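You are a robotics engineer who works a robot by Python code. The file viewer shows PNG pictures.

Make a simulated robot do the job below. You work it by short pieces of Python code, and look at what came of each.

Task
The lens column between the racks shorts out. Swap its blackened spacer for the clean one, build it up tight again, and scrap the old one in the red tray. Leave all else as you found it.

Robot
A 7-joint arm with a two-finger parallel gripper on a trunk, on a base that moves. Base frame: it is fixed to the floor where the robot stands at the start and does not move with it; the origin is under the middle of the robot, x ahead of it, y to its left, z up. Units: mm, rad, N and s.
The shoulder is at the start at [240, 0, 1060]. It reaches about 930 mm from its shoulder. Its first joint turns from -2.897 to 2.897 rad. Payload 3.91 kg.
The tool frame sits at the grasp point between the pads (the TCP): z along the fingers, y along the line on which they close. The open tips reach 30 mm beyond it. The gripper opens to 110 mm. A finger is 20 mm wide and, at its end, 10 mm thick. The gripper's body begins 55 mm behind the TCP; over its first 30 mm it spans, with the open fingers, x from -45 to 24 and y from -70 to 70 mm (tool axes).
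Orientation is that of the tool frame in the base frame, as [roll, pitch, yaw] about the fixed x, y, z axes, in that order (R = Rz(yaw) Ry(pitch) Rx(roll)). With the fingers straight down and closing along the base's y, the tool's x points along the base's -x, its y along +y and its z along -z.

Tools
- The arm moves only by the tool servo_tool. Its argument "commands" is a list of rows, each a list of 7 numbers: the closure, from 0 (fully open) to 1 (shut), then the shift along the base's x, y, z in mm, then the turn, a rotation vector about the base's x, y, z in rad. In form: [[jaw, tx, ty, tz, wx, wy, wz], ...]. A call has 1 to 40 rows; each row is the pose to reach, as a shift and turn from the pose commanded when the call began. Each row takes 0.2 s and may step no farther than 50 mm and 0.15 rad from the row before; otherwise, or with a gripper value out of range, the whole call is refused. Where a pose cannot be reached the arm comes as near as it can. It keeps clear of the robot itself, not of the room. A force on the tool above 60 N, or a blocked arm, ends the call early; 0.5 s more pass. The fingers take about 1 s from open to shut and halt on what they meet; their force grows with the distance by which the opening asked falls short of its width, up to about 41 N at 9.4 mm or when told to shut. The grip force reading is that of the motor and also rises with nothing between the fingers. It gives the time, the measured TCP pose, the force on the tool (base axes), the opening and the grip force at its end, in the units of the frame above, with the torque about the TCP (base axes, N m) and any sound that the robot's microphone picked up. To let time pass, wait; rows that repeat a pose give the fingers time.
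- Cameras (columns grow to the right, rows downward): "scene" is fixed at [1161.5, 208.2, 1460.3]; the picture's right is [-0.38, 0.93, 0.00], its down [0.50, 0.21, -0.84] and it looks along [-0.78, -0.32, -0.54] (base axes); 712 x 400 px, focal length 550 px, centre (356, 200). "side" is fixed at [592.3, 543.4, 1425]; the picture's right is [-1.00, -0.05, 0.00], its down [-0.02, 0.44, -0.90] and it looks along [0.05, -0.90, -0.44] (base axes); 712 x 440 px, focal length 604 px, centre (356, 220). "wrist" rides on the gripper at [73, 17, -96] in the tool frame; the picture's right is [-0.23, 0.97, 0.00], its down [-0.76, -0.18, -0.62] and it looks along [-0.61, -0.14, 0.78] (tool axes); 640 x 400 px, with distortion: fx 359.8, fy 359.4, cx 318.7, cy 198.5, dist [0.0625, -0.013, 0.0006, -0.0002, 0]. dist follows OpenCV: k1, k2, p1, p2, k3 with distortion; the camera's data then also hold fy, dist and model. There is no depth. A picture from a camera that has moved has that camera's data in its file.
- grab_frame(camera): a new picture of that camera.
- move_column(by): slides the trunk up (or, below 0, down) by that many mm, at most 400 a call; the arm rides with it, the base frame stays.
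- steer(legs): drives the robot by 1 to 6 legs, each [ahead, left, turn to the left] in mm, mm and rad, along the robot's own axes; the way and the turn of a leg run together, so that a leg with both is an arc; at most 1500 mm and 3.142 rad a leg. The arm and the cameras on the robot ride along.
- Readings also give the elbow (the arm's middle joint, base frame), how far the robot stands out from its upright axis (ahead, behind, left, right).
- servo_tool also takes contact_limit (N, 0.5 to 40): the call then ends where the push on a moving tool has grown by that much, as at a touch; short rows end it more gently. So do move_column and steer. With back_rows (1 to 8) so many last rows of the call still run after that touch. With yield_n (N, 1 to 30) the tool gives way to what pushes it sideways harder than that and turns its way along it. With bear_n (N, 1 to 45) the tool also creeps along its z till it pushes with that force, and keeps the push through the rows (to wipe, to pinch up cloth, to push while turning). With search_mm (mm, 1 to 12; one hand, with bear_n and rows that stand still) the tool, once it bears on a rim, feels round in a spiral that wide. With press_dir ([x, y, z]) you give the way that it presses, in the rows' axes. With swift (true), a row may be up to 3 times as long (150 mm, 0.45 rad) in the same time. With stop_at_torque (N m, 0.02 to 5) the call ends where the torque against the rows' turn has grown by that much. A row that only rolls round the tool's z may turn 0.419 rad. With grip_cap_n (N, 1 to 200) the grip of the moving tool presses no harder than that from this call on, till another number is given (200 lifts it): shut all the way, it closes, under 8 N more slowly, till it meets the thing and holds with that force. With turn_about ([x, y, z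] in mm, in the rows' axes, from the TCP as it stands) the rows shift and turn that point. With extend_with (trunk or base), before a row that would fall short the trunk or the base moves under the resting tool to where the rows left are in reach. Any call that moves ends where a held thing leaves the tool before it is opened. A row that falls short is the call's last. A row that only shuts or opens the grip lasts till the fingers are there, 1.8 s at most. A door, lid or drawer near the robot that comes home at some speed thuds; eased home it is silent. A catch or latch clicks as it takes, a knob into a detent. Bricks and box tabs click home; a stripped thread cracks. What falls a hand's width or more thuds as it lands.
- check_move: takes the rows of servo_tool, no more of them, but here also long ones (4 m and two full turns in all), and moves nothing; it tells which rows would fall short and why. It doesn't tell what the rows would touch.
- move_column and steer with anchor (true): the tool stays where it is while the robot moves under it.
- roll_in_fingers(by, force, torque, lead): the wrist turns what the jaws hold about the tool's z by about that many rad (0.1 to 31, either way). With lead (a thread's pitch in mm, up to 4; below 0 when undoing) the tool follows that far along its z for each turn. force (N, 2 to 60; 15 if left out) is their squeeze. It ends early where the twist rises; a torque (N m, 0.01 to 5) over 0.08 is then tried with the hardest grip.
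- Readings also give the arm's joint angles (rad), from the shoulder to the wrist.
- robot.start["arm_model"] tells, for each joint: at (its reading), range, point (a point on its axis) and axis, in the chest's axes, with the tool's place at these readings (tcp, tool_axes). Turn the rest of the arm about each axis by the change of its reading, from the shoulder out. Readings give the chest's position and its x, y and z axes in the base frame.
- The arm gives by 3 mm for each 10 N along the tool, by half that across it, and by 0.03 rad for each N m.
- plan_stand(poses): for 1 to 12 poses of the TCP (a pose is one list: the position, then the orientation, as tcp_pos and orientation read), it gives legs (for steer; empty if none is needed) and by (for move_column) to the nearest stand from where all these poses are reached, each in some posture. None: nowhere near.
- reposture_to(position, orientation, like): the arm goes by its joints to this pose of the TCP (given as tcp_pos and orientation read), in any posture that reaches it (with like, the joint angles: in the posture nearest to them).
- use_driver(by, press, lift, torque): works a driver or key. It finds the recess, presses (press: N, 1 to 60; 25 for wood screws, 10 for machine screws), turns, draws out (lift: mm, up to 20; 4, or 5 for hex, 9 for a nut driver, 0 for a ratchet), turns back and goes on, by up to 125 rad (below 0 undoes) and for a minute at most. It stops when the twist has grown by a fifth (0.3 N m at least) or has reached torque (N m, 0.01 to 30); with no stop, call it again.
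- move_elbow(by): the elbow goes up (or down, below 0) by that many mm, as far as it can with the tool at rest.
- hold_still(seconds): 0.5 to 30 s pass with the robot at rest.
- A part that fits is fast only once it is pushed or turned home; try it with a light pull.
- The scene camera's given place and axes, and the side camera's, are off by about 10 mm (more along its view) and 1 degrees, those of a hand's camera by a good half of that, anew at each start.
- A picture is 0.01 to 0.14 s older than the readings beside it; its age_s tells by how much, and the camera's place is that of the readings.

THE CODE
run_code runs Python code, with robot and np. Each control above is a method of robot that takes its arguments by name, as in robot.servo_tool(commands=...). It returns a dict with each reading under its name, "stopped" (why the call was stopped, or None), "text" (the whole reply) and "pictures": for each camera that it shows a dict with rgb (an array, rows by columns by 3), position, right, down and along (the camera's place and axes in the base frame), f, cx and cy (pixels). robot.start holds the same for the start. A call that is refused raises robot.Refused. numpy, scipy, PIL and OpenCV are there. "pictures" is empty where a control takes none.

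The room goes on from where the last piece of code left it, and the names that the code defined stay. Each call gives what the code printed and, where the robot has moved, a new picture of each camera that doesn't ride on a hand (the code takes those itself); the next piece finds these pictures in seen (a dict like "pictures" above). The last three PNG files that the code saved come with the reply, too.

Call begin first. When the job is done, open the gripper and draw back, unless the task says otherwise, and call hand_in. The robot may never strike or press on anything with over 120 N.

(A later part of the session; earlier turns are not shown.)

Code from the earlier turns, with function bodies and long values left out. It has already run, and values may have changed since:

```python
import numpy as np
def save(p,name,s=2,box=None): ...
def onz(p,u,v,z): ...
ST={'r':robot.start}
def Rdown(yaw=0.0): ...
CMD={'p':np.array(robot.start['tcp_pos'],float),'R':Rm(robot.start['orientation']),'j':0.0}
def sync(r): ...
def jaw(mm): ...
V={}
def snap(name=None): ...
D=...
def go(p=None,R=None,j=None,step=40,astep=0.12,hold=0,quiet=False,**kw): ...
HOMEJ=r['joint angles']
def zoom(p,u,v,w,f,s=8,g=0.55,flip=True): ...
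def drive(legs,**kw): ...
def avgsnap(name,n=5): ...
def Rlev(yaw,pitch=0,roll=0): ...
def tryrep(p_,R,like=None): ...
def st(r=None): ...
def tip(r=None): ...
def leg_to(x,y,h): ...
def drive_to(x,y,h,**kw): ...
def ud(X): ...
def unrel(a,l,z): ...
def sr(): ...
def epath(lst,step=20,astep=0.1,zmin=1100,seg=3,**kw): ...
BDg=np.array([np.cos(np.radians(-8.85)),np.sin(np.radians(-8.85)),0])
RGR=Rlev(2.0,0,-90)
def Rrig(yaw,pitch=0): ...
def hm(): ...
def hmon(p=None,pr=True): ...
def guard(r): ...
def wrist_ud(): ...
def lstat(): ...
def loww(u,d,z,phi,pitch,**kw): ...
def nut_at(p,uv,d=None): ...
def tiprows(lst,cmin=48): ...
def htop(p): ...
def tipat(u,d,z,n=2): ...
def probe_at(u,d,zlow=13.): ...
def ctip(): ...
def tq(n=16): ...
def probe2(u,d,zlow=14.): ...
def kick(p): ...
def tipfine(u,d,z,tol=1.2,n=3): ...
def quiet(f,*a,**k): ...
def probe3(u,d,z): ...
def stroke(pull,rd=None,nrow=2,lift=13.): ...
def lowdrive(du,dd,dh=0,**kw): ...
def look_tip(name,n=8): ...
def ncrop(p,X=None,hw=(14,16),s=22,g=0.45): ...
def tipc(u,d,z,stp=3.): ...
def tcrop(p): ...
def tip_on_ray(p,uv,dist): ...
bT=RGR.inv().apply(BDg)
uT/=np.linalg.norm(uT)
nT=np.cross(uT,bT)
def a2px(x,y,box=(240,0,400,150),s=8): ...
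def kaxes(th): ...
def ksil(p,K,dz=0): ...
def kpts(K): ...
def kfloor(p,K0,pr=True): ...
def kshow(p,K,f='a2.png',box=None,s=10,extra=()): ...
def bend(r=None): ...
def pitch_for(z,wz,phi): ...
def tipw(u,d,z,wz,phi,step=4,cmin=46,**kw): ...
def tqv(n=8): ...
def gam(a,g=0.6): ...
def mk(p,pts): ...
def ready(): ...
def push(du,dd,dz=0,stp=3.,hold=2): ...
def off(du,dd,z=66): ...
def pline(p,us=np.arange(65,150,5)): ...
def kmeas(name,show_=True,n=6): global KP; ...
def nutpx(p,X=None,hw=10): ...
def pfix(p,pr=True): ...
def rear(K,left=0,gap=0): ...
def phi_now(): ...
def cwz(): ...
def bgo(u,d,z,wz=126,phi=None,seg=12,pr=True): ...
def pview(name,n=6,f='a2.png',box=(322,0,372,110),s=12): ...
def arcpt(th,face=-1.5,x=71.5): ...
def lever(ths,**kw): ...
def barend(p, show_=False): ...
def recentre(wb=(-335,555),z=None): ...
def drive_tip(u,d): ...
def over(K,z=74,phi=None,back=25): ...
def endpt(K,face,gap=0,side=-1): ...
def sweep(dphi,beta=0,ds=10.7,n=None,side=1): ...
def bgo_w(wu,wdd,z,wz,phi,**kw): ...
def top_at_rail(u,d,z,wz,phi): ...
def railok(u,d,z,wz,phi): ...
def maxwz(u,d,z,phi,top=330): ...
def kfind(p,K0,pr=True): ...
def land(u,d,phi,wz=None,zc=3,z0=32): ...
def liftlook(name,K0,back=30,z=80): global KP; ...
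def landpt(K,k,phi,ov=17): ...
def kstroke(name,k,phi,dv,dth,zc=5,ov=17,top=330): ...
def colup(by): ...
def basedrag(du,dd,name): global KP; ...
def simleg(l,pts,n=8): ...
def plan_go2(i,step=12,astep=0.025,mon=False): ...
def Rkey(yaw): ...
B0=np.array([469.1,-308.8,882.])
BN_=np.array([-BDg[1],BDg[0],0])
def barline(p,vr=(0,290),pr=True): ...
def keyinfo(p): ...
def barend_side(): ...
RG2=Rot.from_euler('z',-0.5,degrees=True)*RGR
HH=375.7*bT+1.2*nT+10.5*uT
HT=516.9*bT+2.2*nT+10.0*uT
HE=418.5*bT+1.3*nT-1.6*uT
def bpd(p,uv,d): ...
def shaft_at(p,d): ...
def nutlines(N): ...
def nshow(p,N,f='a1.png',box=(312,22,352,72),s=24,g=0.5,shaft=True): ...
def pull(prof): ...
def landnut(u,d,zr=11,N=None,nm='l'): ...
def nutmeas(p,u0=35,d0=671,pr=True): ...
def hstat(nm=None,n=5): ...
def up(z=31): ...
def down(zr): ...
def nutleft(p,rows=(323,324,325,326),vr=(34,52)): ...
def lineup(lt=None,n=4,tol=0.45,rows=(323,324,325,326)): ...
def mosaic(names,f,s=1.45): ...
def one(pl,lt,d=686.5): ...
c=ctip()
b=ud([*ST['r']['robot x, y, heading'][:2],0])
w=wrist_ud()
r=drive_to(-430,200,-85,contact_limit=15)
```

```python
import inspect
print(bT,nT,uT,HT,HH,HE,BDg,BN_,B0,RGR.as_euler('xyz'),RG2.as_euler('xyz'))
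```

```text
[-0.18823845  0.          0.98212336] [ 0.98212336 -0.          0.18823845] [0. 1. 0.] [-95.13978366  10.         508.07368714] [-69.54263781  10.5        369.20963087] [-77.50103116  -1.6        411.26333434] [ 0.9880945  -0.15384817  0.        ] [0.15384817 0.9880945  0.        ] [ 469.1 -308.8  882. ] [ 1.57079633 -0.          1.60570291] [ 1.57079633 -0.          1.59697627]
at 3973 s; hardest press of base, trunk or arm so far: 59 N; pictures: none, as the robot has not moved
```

```python
sr();p=snap();save(p,'a.png',2);HREF=hmon(p)
for i in (9,8,7,6,5):
    plan_go2(i,step=7,astep=0.012);hm()
```

```text
q [ 0.31  0.8  -2.22  0.89 -1.51 -0.95 -1.87] sh [ 243.    1. 1143.] el [484. -48. 878.] wr [619. 123. 590.] tcp [782. 248. 590.] tip(u,d,z) [ 601. -572.  602.]  
handle u 338.28 v 51.79 len 72.80 thick 13.31 ang 79.88
9 elbow corr 7 q [ 0.42  0.8  -2.23  1.03 -1.47 -0.97 -2.02] sh [ 243.    1. 1143.] el [475. -71. 876.] wr [594. 126. 597.] tcp [763. 243. 600.] tip(u,d,z) [ 571. -573.  613.]  
   key shift (du,dv,len,thick,ang) [-0.07 -0.34 -0.18  0.06 -0.28]
8 elbow corr 8 q [ 0.55  0.88 -2.23  1.23 -1.39 -0.92 -2.15] sh [ 243.    1. 1143.] el [ 483. -112.  898.] wr [609. 115. 646.] tcp [782. 224. 648.] tip(u,d,z) [ 541. -537.  663.]  
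   key shift (du,dv,len,thick,ang) [-0.13 -0.23  0.03  0.09 -0.32]
7 elbow corr 13 q [ 0.61  0.99 -2.22  1.41 -1.23 -0.91 -2.28] sh [ 243.    0. 1141.] el [ 496. -144.  926.] wr [623. 106. 697.] tcp [802. 206. 699.] tip(u,d,z) [ 506. -501.  712.]  
   key shift (du,dv,len,thick,ang) [-0.2  -0.13 -0.26 -0.04 -0.29]
6 elbow corr 12 q [ 0.68  1.06 -2.19  1.53 -1.12 -0.88 -2.39] sh [ 243.    0. 1141.] el [ 498. -169.  948.] wr [637.  95. 743.] tcp [821. 186. 745.] tip(u,d,z) [ 468. -466.  762.]  
   key shift (du,dv,len,thick,ang) [-0.3  -0.54 -0.43  0.4  -0.74]
5 elbow corr 25 q [ 0.66  1.23 -2.21  1.64 -0.94 -0.96 -2.42] sh [ 243.    1. 1142.] el [ 521. -181. 1000.] wr [651.  86. 793.] tcp [839. 168. 794.] tip(u,d,z) [ 433. -432.  810.]  
   key shift (du,dv,len,thick,ang) [ 0.01 -0.06  0.07  0.05 -0.07]
at 3984 s; hardest press of base, trunk or arm so far: 59 N; pictures: scene, side, a.png
```

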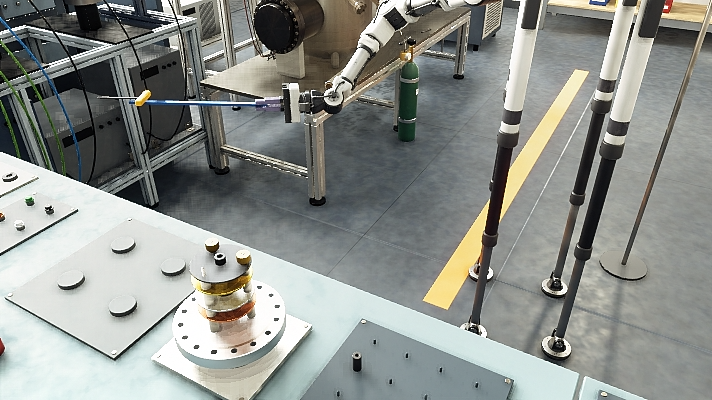

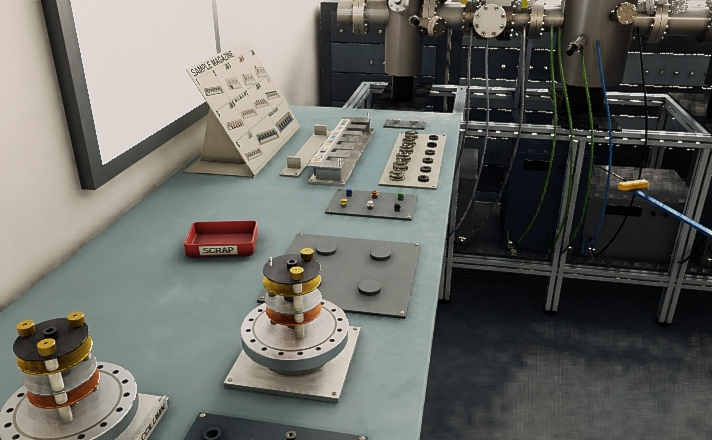

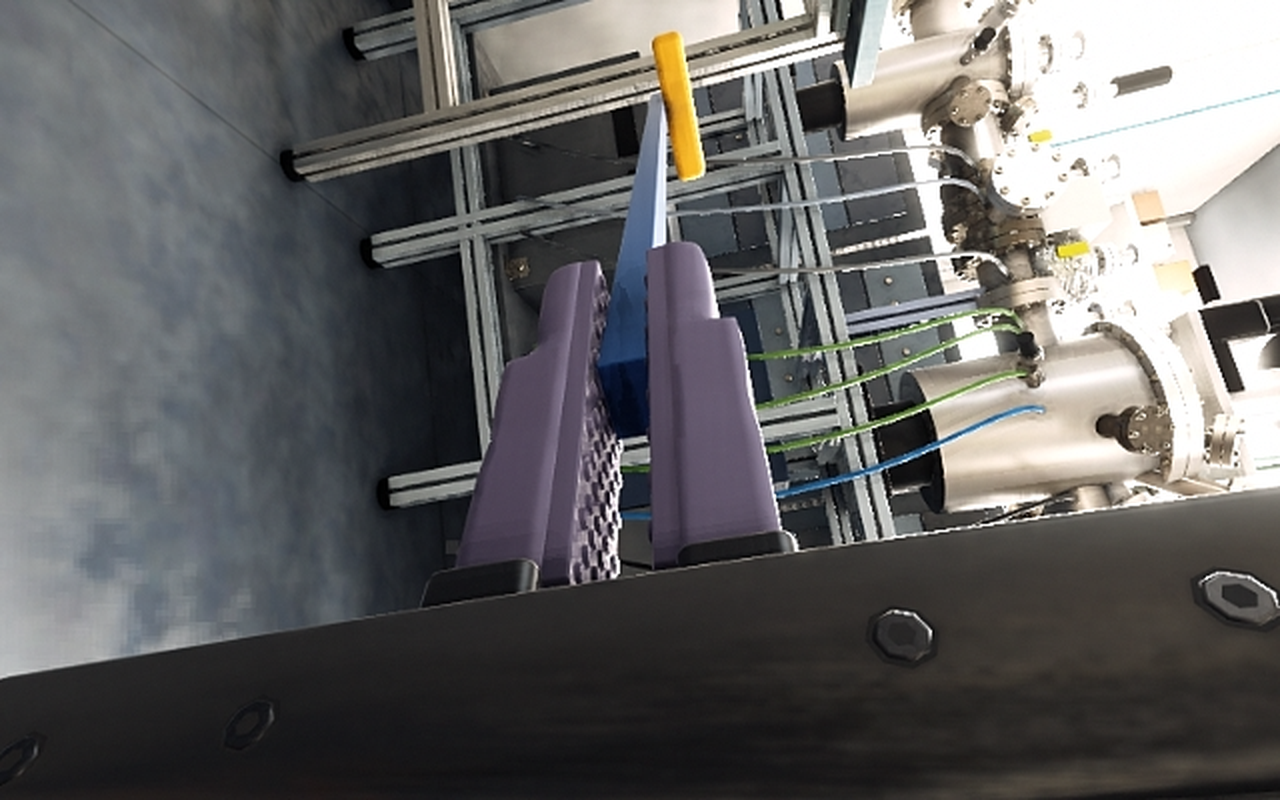

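```python
for i in (4,3,2,1,0):
    plan_go2(i,step=7,astep=0.012);hm()
r=drive_to(-552,-129,-17,contact_limit=15);hm();sr()
```

```text
4 elbow corr 10 q [ 0.7   1.31 -2.15  1.72 -0.82 -0.95 -2.49] sh [ 243.    1. 1142.] el [ 523. -198. 1031.] wr [664.  77. 844.] tcp [856. 151. 845.] tip(u,d,z) [ 398. -402.  861.]  
   key shift (du,dv,len,thick,ang) [-0.17 -0.48  0.36  0.42 -0.48]
3 elbow corr 26 q [ 0.68  1.48 -2.17  1.78 -0.66 -1.01 -2.46] sh [ 243.    1. 1145.] el [ 539. -200. 1093.] wr [678.  68. 893.] tcp [873. 133. 894.] tip(u,d,z) [ 358. -371.  908.]  
   key shift (du,dv,len,thick,ang) [-0.04 -0.36 -0.17  0.43 -0.27]
2 elbow corr 12 q [ 0.71  1.58 -2.11  1.83 -0.54 -1.   -2.5 ] sh [ 243.    0. 1145.] el [ 536. -210. 1129.] wr [692.  59. 945.] tcp [890. 115. 947.] tip(u,d,z) [ 324. -343.  960.]  
   key shift (du,dv,len,thick,ang) [-0.16 -0.72 -0.02  0.49 -0.58]
1 elbow corr 25 q [ 0.68  1.78 -2.14  1.86 -0.4  -1.02 -2.4 ] sh [ 244.   -0. 1142.] el [ 539. -202. 1197.] wr [707.  46. 994.] tcp [906.  93. 996.] tip(u,d,z) [ 284. -316. 1011.]  
   key shift (du,dv,len,thick,ang) [-0.06 -0.11  0.21  0.41 -0.04]
0 elbow corr 2 q [ 0.7   1.87 -2.09  1.85 -0.29 -0.98 -2.43] sh [ 244.   -0. 1142.] el [ 530. -203. 1231.] wr [ 721.   39. 1041.] tcp [ 922.   75. 1043.] tip(u,d,z) [ 246. -292. 1060.]  
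   key shift (du,dv,len,thick,ang) [-0.04 -0.11  0.17  0.37 -0.14]
base [-547.6, -126.4, -0.297] tcp [351.2, -327.5, 1044.9] elbow [-107.0, -482.1, 1233.6] stop None
  tip [ 843. -486. 1058.] 7.8
   key shift (du,dv,len,thick,ang) [ 0.53 -0.48 -1.04  0.27 -0.37]
q [ 0.7   1.87 -2.09  1.85 -0.27 -0.98 -2.44] sh [ 239.   -7. 1142.] el [ 526. -209. 1232.] wr [ 716.   34. 1042.] tcp [ 918.   68. 1044.] tip(u,d,z) [ 1204. -1148.  1058.]
at 4006 s; hardest press of base, trunk or arm so far: 59 N; pictures: scene, side
```

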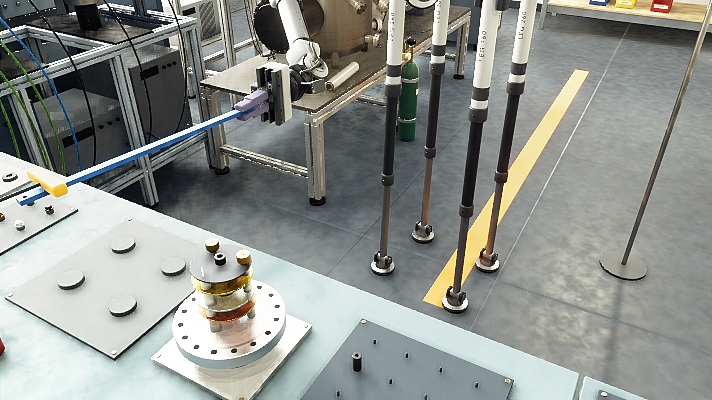

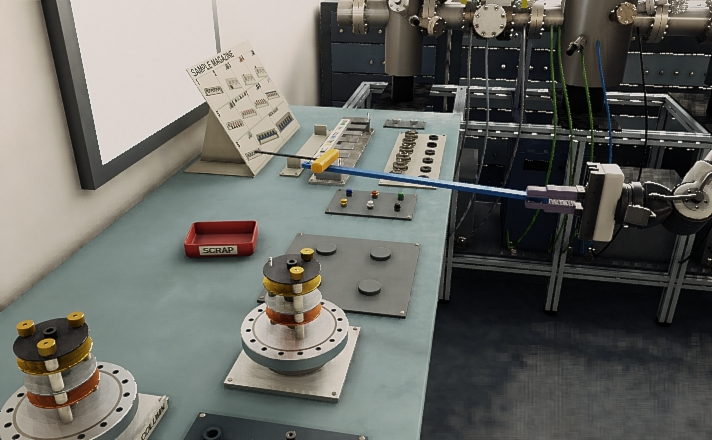

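```python
r=drive_to(-517,-244,-8.3,contact_limit=15);hm();sr()
G4=np.r_[(B0-65*BDg)[:2],878.0];print(G4)
r=go([G4[0],G4[1],CMD['p'][2]],Rrig(-8.85,0.3),step=4,astep=0.008,hold=2,quiet=True);guard(r);hm()
r=robot.move_column(by=-120,contact_limit=6);guard(r);sync(r);st();hm()
p=snap();save(p,'a.png',2)
```

```text
base [-521.0, -250.8, -0.145] tcp [400.1, -309.2, 1043.3] elbow [-27.0, -525.2, 1231.6] stop None
  tip [ 910. -392. 1056.] 7.8
   key shift (du,dv,len,thick,ang) [ 0.92 -0.19 -0.54  1.7  -0.78]
q [ 0.7   1.87 -2.09  1.85 -0.27 -0.98 -2.43] sh [ 240.    2. 1142.] el [ 526. -201. 1231.] wr [ 716.   42. 1042.] tcp [ 918.   77. 1043.] tip(u,d,z) [ 1260. -1249.  1056.]  
[ 404.87385751 -298.79986896  878.        ]
   key shift (du,dv,len,thick,ang) [ 0.96  0.38  1.1   1.56 -0.65]
tcp [405.4, -298.6, 922.9] q [ 0.67  1.87 -2.1   1.84 -0.26 -0.98 -2.43] elbow [ -22. -519. 1112.] wrist [ 200. -306.  921.] chest z 1021.6  
   key shift (du,dv,len,thick,ang) [ 1.    0.06  0.88  1.41 -1.01]
at 4018 s; hardest press of base, trunk or arm so far: 59 N; pictures: scene, side, a.png
```

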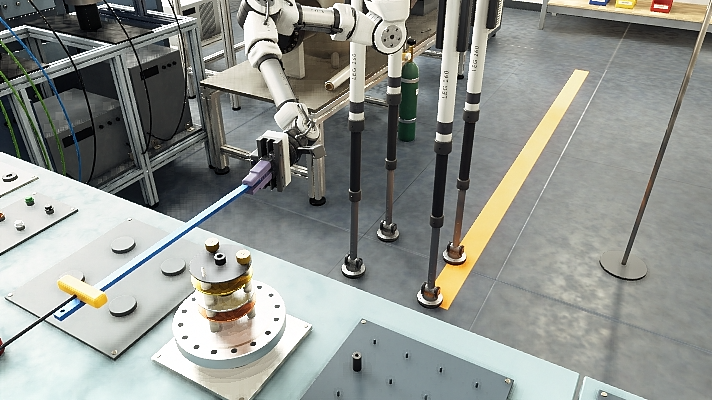

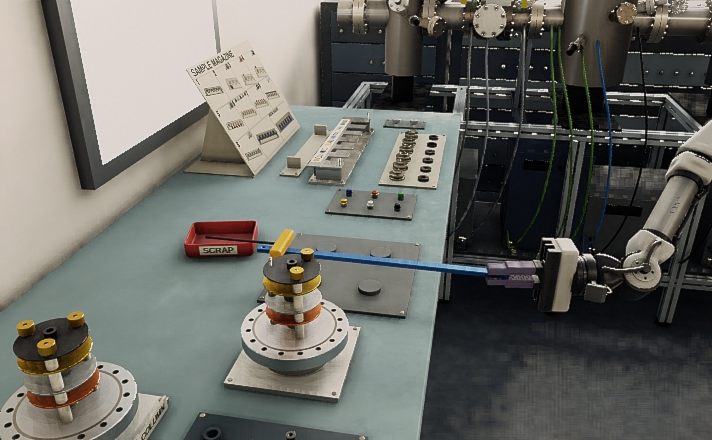

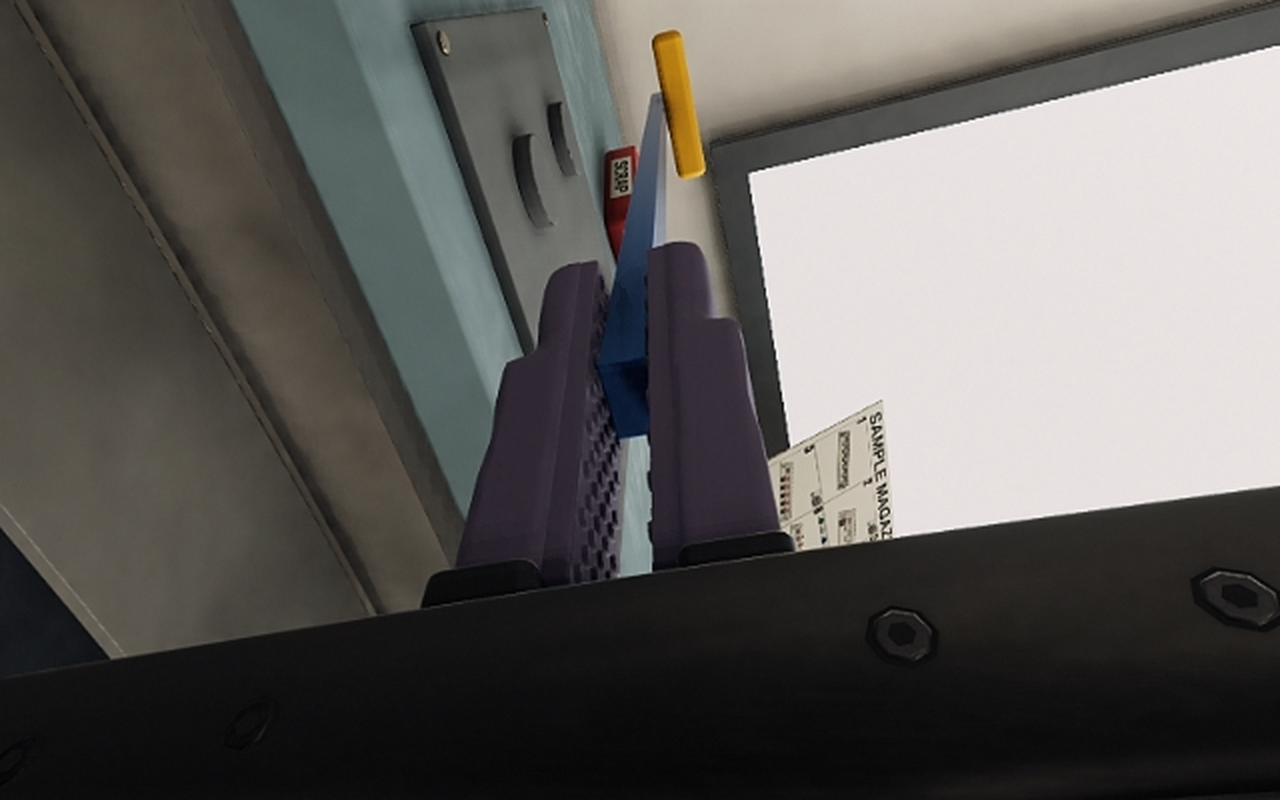

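```python
r=go([G4[0],G4[1],892],RGR,step=3,astep=0.004,hold=2,quiet=True);guard(r);st();t0=tqv(6);print(t0)
for z in (887,884,882,880.5,879.5,878.5,877.5,876.5):
    r=go([G4[0],G4[1],z],step=1,hold=2,quiet=True);guard(r);t=tqv(4);print(z,r['tcp_pos'],np.round(r['orientation'],4),t-t0,hmon(pr=False).round(2))
    if t0[0]-t[0]>0.2: break
p=snap();save(p,'a.png',2)
```

```text
tcp [402.0, -298.0, 893.2] q [ 0.66  1.82 -2.13  1.82 -0.31 -1.   -2.41] elbow [ -16. -519. 1092.] wrist [ 198. -306.  893.] chest z 1021.7  
[ 0.488 -0.015 -0.026]
887 [403.7, -298.1, 887.0] [1.573 0.001 1.603] [0.009 0.005 0.038] [339.13  51.37  73.61  14.05  79.64]
884 [405.0, -297.9, 884.0] [1.573 0.001 1.603] [0.005 0.005 0.593] [339.2   51.66  73.87  14.04  79.84]
882 [404.4, -298.8, 882.6] [1.573 0.001 1.603] [-0.004  0.015 -0.102] [339.25  51.61  73.5   13.93  79.91]
880.5 [403.8, -298.6, 881.1] [1.573 0.001 1.603] [-0.022  0.023  0.243] [339.25  51.79  73.38  13.93  80.01]
879.5 [405.0, -297.6, 880.4] [1.569 0.002 1.607] [-0.088  0.012  0.197] [339.35  51.86  73.5   13.8   80.08]
878.5 [404.4, -299.7, 879.1] [1.566 0.002 1.605] [-0.129  0.047  0.007] [339.44  51.4   73.3   13.91  79.87]
877.5 [405.7, -298.5, 878.4] [1.566 0.002 1.605] [-0.193 -0.01  -0.181] [339.75  51.67  73.32  13.72  79.86]
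876.5 [404.8, -299.4, 877.9] [1.566 0.002 1.606] [-0.414  0.01   0.501] [340.42  51.22  73.35  13.85  79.84]
at 4048 s; hardest press of base, trunk or arm so far: 59 N; pictures: scene, side, a.png
```

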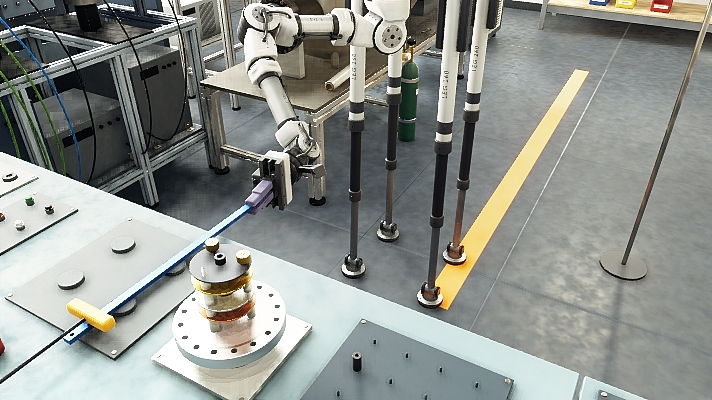

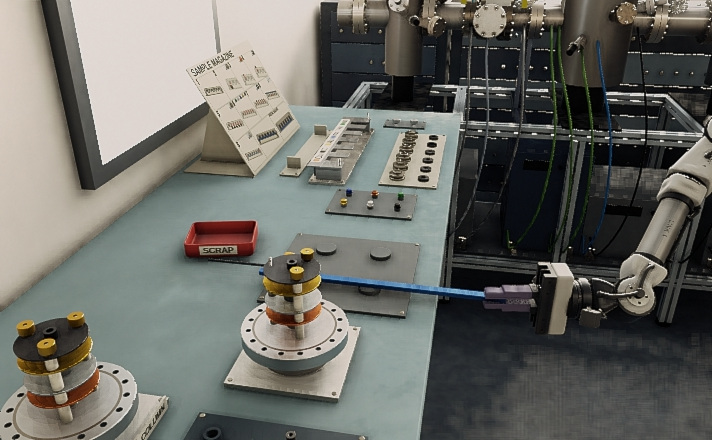

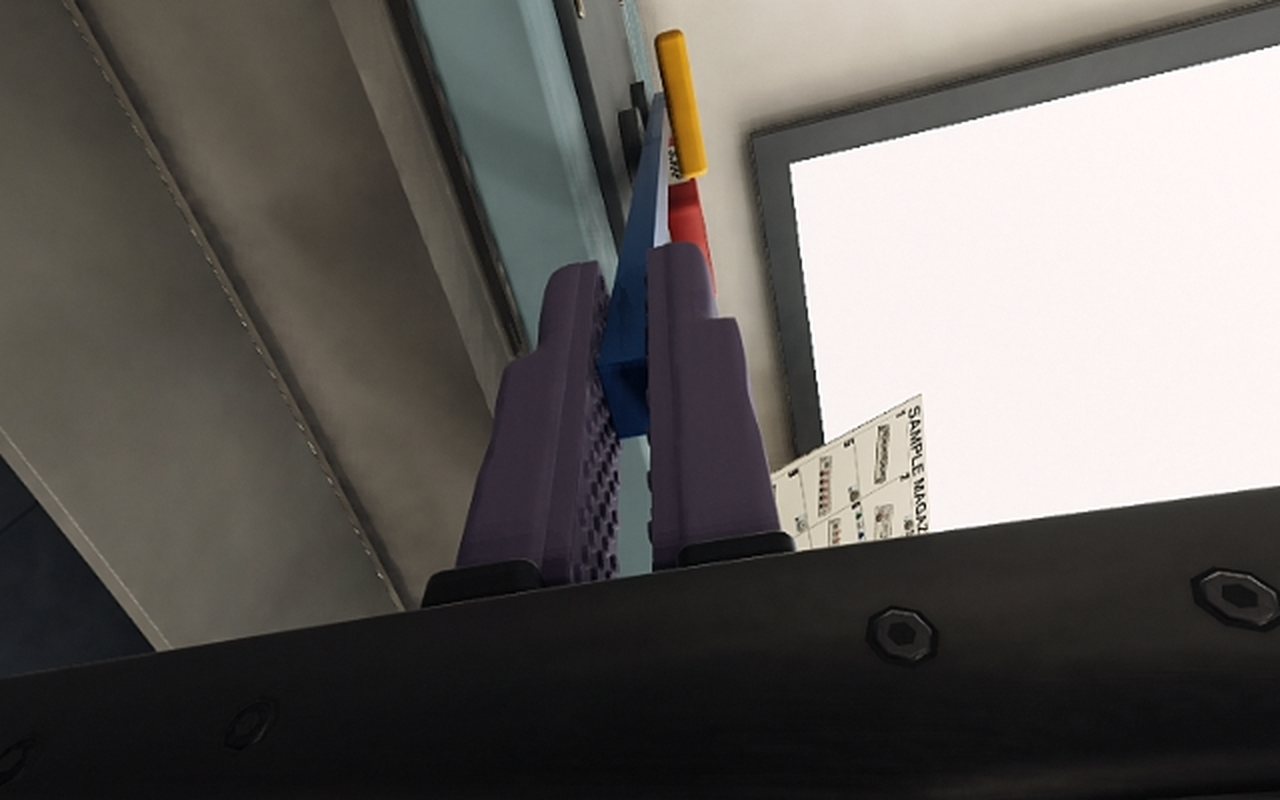

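```python
GP4=dict(base=list(ST['r']['robot x, y, heading']),tcp=list(ST['r']['tcp_pos']),q=list(ST['r']['joint angles']),chest=ST['r']['chest position'][2],cmd=CMD['p'].copy());print(GP4)
r=go(j=jaw(14),hold=4,quiet=True);print(r['opening'],hmon(pr=False).round(2))
r=go(CMD['p']+[0,0,1],j=jaw(26),hold=3,quiet=True);print(r['opening'],hmon(pr=False).round(2))
r=go(CMD['p']-80*BDg,step=6,hold=2,quiet=True,contact_limit=4);guard(r);st()
p=snap();save(p,'a.png',2)
```

```text
{'base': [-521.0, -250.9, -0.145], 'tcp': [404.8, -299.3, 877.9], 'q': [0.651, 1.784, -2.15, 1.796, -0.347, -1.012, -2.403], 'chest': 1021.7, 'cmd': array([ 404.87385751, -298.79986896,  876.5       ])}
13.9 [341.03  51.2   73.62  13.95  79.88]
25.8 [340.62  52.26  73.07  13.82  80.06]
tcp [323.9, -285.8, 878.9] q [ 0.74  1.82 -2.16  2.08 -0.35 -1.2  -2.45] elbow [ -36. -540. 1091.] wrist [ 119. -293.  878.] chest z 1021.7
at 4055 s; hardest press of base, trunk or arm so far: 59 N; pictures: scene, side, a.png
```

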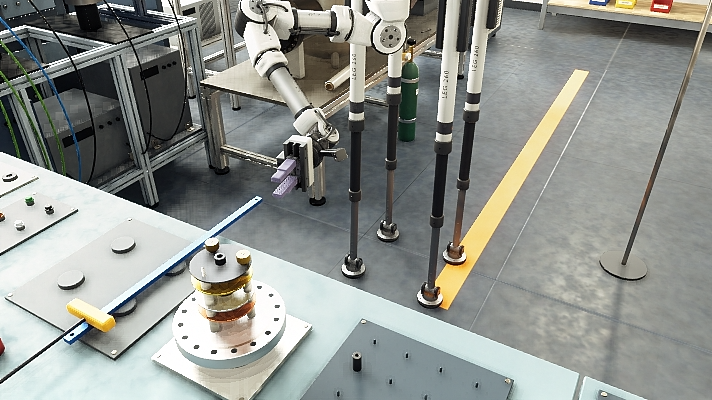

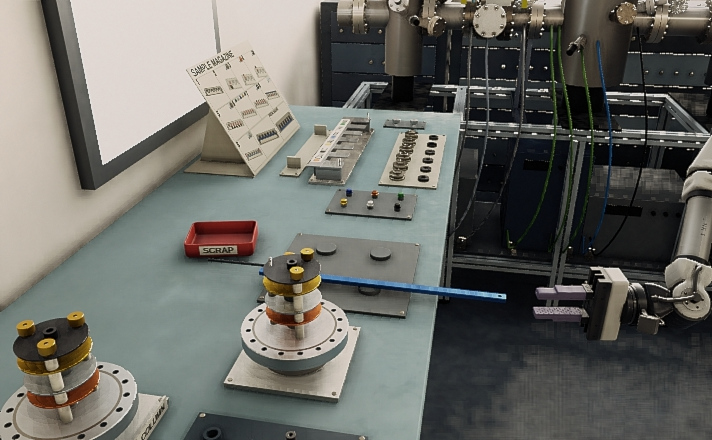

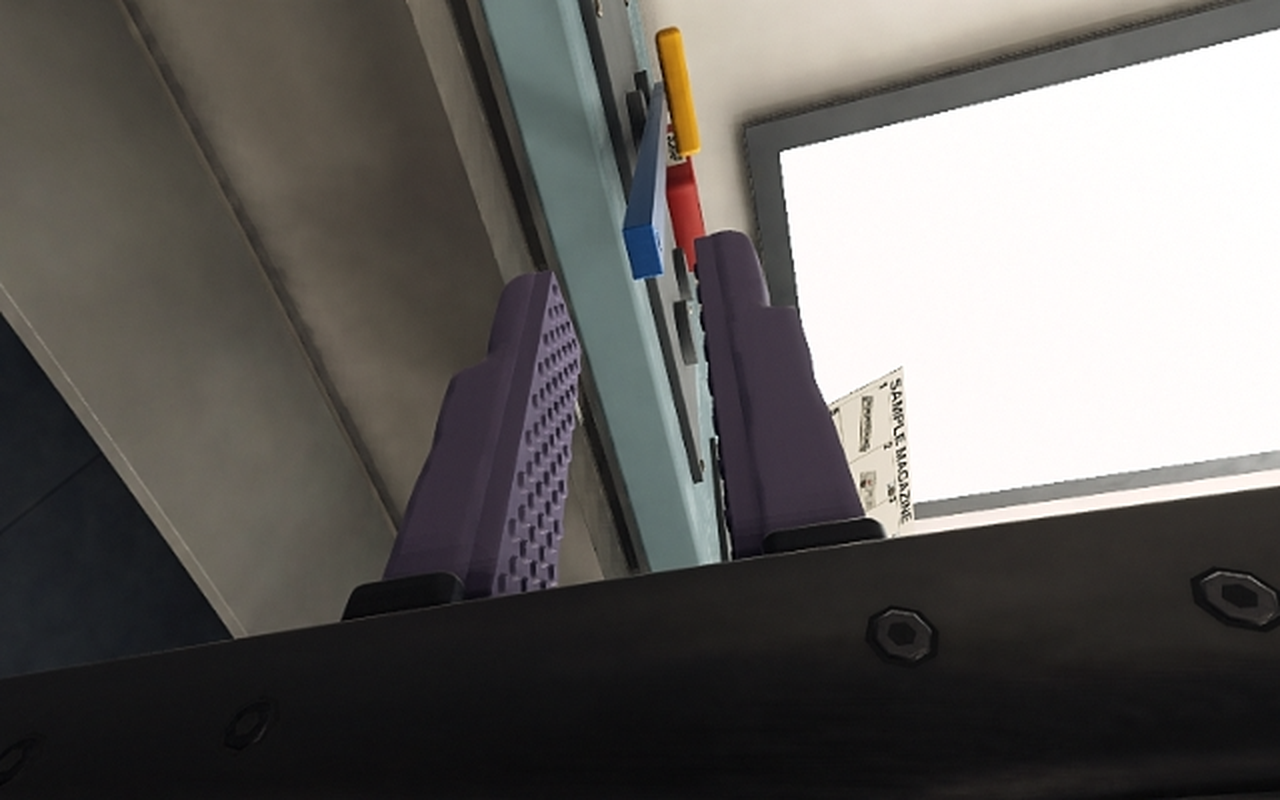

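```python
r=robot.move_column(by=170);guard(r);sync(r);st()
print(HOMEJ)
hd=np.degrees(r['robot x, y, heading'][2])
r=tryrep(unrel(650,69,1180),Rdown(np.radians(hd+7)),like=HOMEJ);st()
```

```text
tcp [322.9, -285.3, 1023.3] q [ 0.75  1.81 -2.15  2.08 -0.35 -1.19 -2.46] elbow [ -36. -541. 1234.] wrist [ 120. -293. 1023.] chest z 1167.0  ['out of reach, approached as far as the arm can: row 1']
[0.84, 1.901, -1.121, 1.857, -1.103, 1.88, -2.098]
[133.3, -276.8, 1179.8] [0.857, 1.834, -1.166, 1.929, -1.166, 1.838, -2.084] elbow [-68.9, -557.9, 1276.1] chest z 1169.6 None
tcp [133.3, -276.8, 1179.8] q [ 0.86  1.83 -1.17  1.93 -1.17  1.84 -2.08] elbow [ -70. -557. 1277.] wrist [ 133. -278. 1385.] chest z 1169.6
at 4062 s; hardest press of base, trunk or arm so far: 59 N; pictures: scene, side
```

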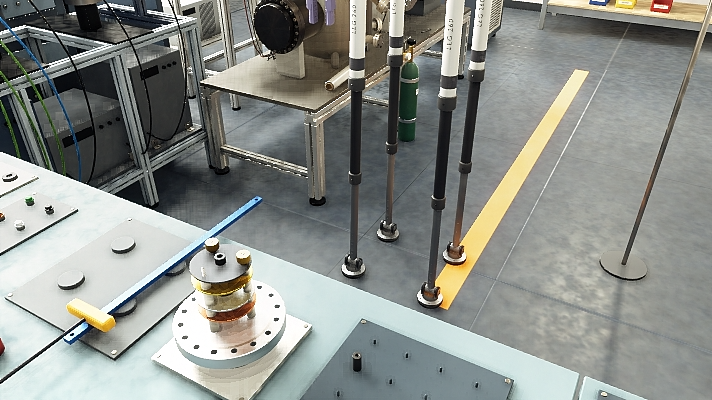

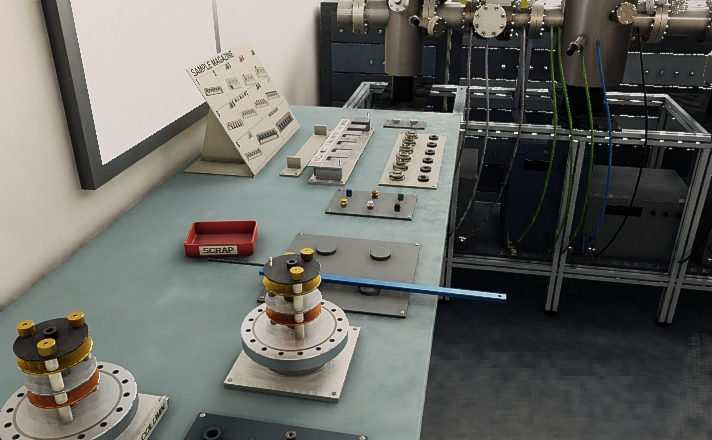

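```python
print(ST['r']['text'])
r=drive([leg_to(-300,-540,-7)],contact_limit=15)
r=drive([leg_to(-50,-570,-7)],contact_limit=15);st()
ok=epath([((600,-700,1150),Rlev(-7,-90))]);print(Rlev(-7,-90).as_matrix().round(2),Rdown(np.radians(-7)).as_matrix().round(2),CMD['R'].as_matrix().round(2))
```

```text
clock: 4061.5
tcp_pos: [133.3, -276.8, 1179.8]
orientation: [3.139, 0.0, 3.125]
contact_force: [-0.4, 1.3, 0.4]
ft_torque: [-0.04, 0.0, 0.03]
opening: 25.8
gripper_force: 0.0
joint angles: [0.857, 1.834, -1.166, 1.929, -1.166, 1.838, -2.084]
elbow: [-68.9, -557.9, 1276.1]
trunk travel left (down, up): [-682.0, 0.0]
robot x, y, heading: [-521.0, -250.9, -0.145]
stands out: [698.0, 340.0, 340.0, 340.0]
chest position: [-381.9, -270.1, 1169.6]
chest axes: [[0.9895, -0.1448, -0.0002], [0.1448, 0.9895, 0.0001], [0.0002, -0.0001, 1.0]]
hardest press of base, trunk or arm so far: 59 N
stops so far: 12
base [-303.5, -540.9, -0.12] tcp [352.5, -548.0, 1180.4] elbow [157.8, -833.5, 1275.8] stop None
base [-46.1, -569.4, -0.129] tcp [607.2, -581.4, 1178.6] elbow [407.2, -864.8, 1277.2] stop None
tcp [607.2, -581.4, 1178.6] q [ 0.86  1.83 -1.17  1.93 -1.16  1.84 -2.08] elbow [ 410. -866. 1276.] wrist [ 607. -583. 1384.] chest z 1169.0  
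would fall short: row 9, 10, 11, 12, 13, 14, 15, 16, 17, 18, 19, 20, 21, 22, 23, 24, 25, 26 (row 9: joint 6, 7 at its end (1 is at the shoulder); short by 7.0 mm and 0.122 rad; another posture of the arm reaches the last pose; with extend_with the robot looks for a place from which the rows are in reach)
[[ 0.99 -0.12  0.  ]
 [-0.12 -0.99 -0.  ]
 [ 0.    0.   -1.  ]] [[-0.99  0.12  0.  ]
 [ 0.12  0.99  0.  ]
 [ 0.    0.   -1.  ]] [[-1. -0. -0.]
 [-0.  1.  0.]
 [ 0.  0. -1.]]
at 4075 s; hardest press of base, trunk or arm so far: 59 N; pictures: scene, side
```

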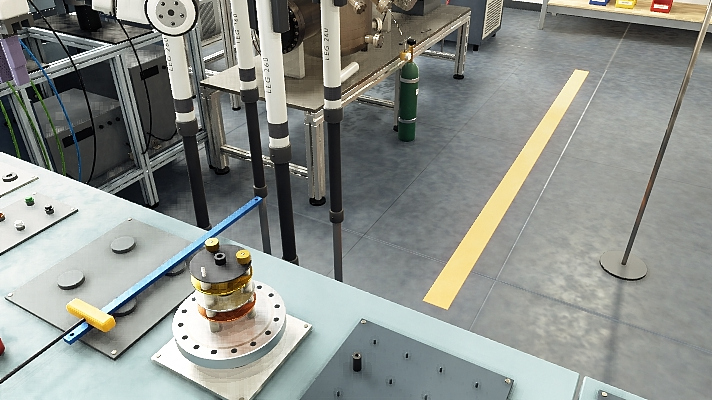

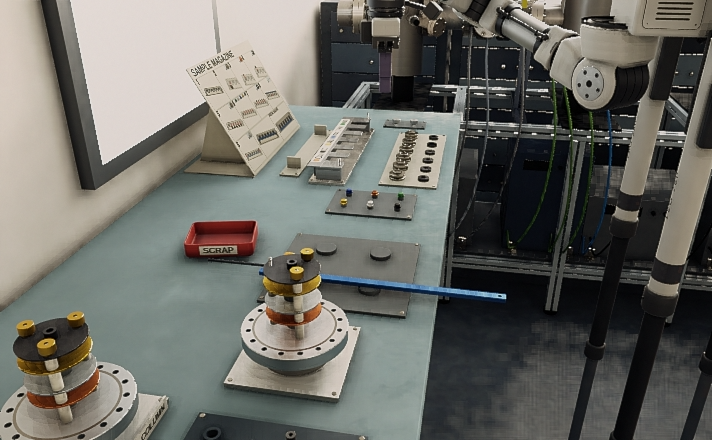

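```python
r=go(j=jaw(100),hold=3,quiet=True)
ok=epath([((560,-760,1120),Rdown(np.radians(-7))),((540,-860,1030),Rdown(np.radians(-7)))])
p=avgsnap('pk0',3);save(p,'a.png',2)
```

```text
tcp [557.8, -761.2, 1122.8] q [ 1.35  1.77 -1.25  2.06 -1.25  1.75 -2.38] elbow [ 255. -945. 1250.] wrist [ 557. -761. 1325.] chest z 1169.9  
tcp [537.9, -860.0, 1030.0] q [ 1.54  1.62 -1.42  2.03 -1.47  1.68 -2.64] elbow [ 191. -960. 1191.] wrist [ 537. -861. 1235.] chest z 1169.9
at 4085 s; hardest press of base, trunk or arm so far: 59 N; pictures: scene, side, a.png
```

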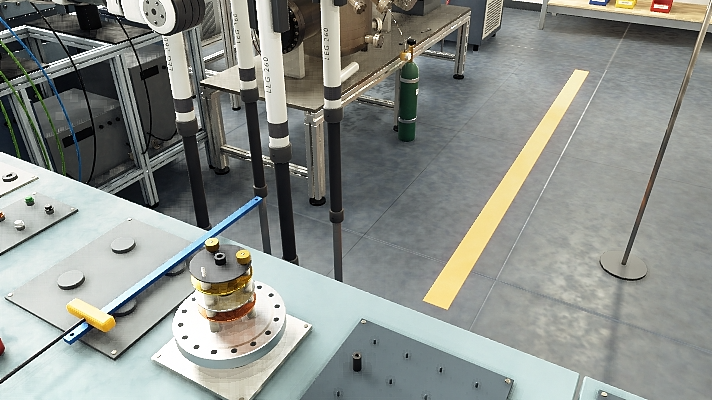

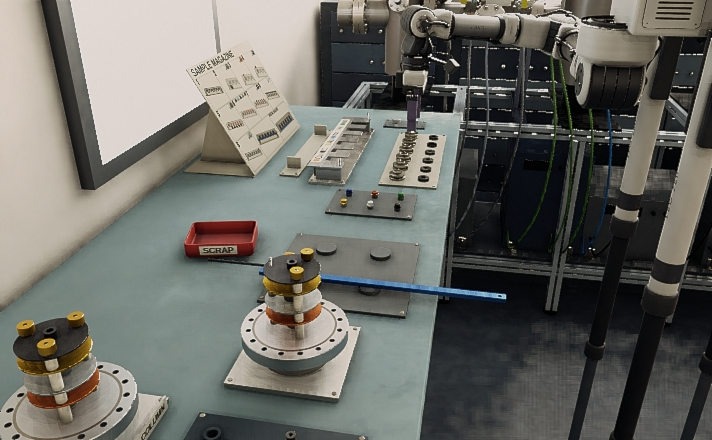

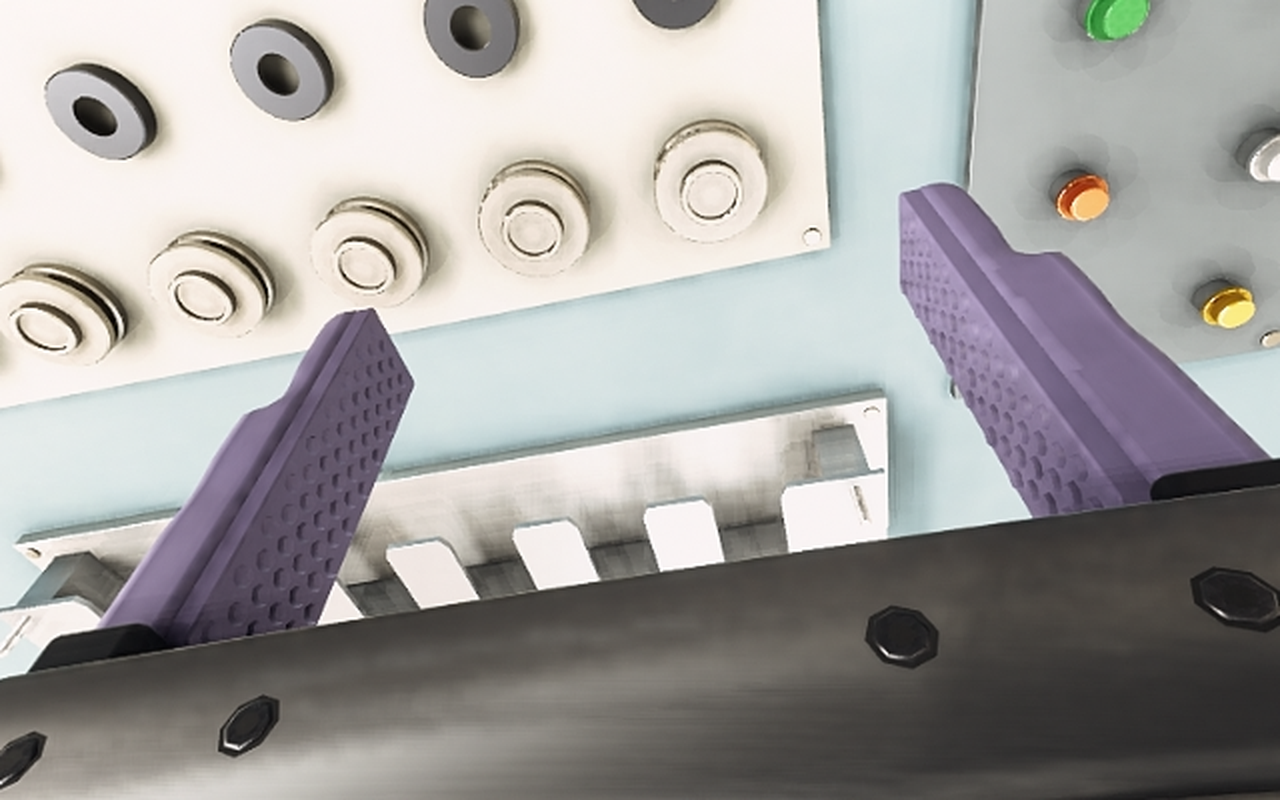

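```python
print(onz(V['pk0'],355,95,890),onz(V['pk0'],266,114,890))
ok=epath([((560,-868,960),Rdown(np.radians(-7)))]);p=avgsnap('pk1',3);save(p,'a.png',2)
ok=epath([((500,-862,945),Rdown(np.radians(-7)))]);p=avgsnap('pk2',3);save(p,'b.png',2)
```

```text
[ 569.6 -846.1  890. ] [ 561.4 -909.   890. ]
tcp [558.7, -868.8, 961.6] q [ 1.49  1.54 -1.56  1.97 -1.6   1.59 -2.67] elbow [ 208. -960. 1159.] wrist [ 558. -869. 1166.] chest z 1169.9  
tcp [499.1, -862.5, 945.6] q [ 1.66  1.53 -1.6   2.15 -1.63  1.57 -2.66] elbow [ 148. -957. 1153.] wrist [ 497. -862. 1151.] chest z 1169.9
at 4088 s; hardest press of base, trunk or arm so far: 59 N; pictures: scene, side, a.png, b.png
```

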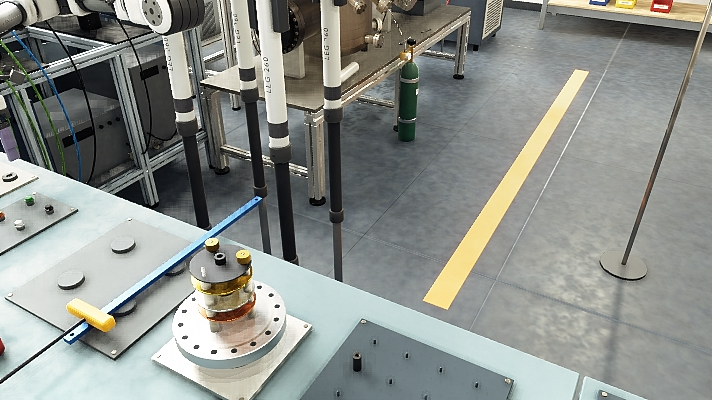

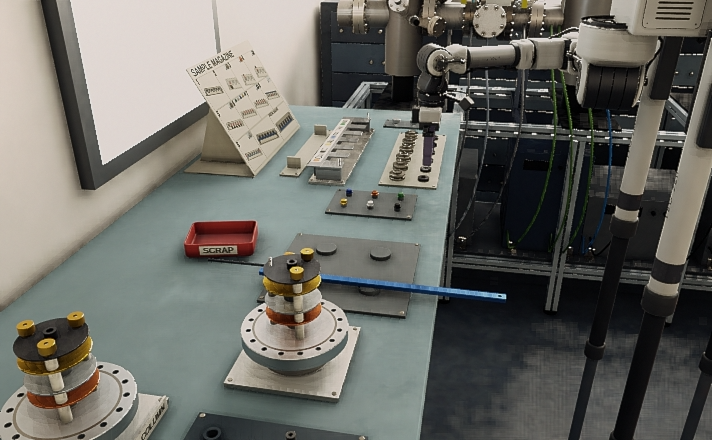

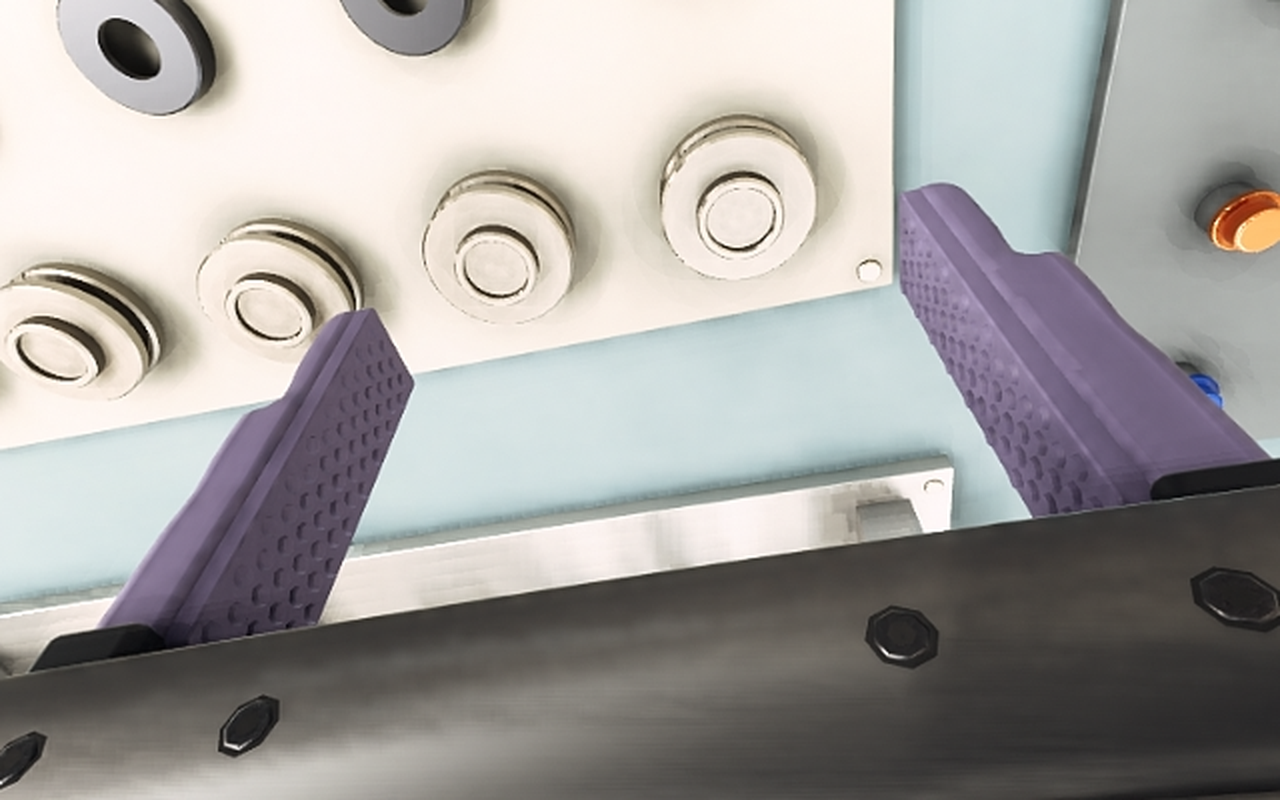

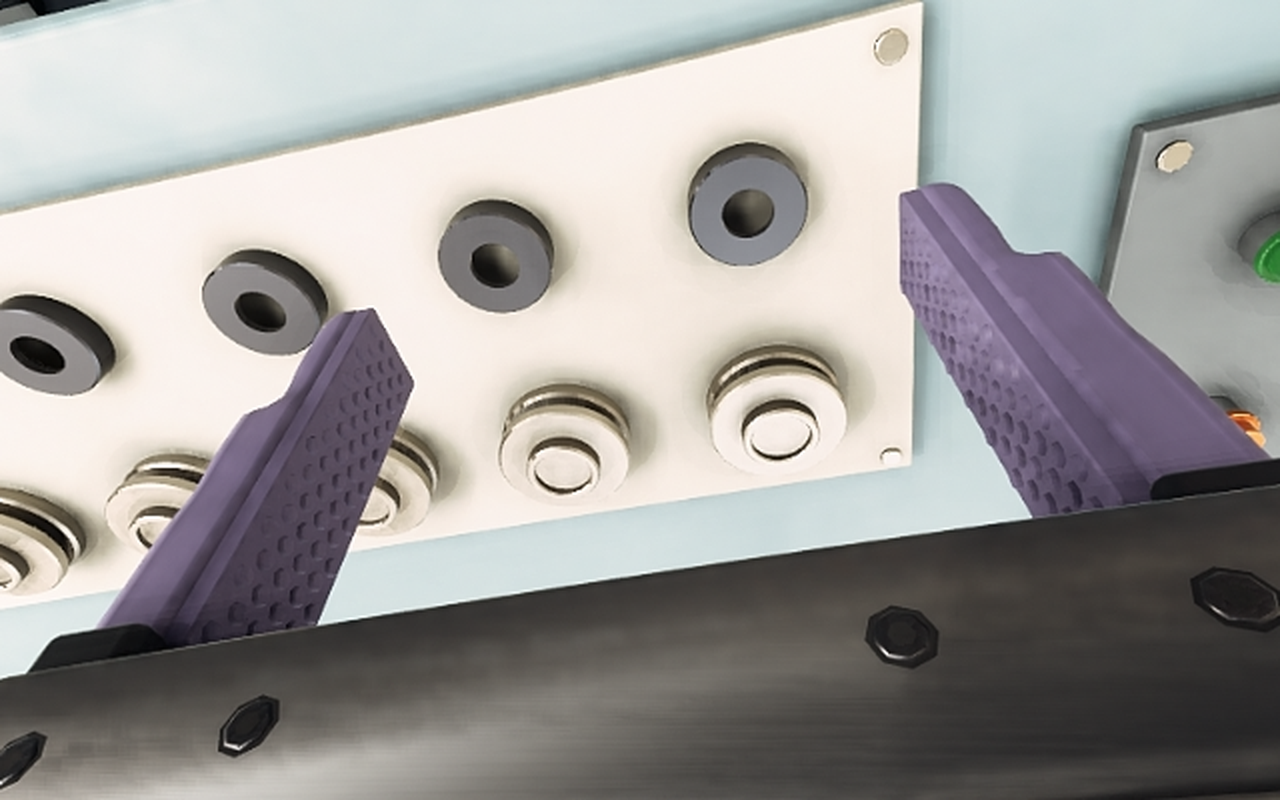

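```python
print(D)
zoom(V['pk2'],389,205,50,'a.png',s=10,g=2.0);zoom(V['pk1'],370,98,55,'b.png',s=10,g=2.0)
```

```text
[ 0.96388144  0.35757557  1.98170618  0.00013867 -0.00170891  0.00482059]
at 4088 s; hardest press of base, trunk or arm so far: 59 N; pictures: a.png, b.png
```

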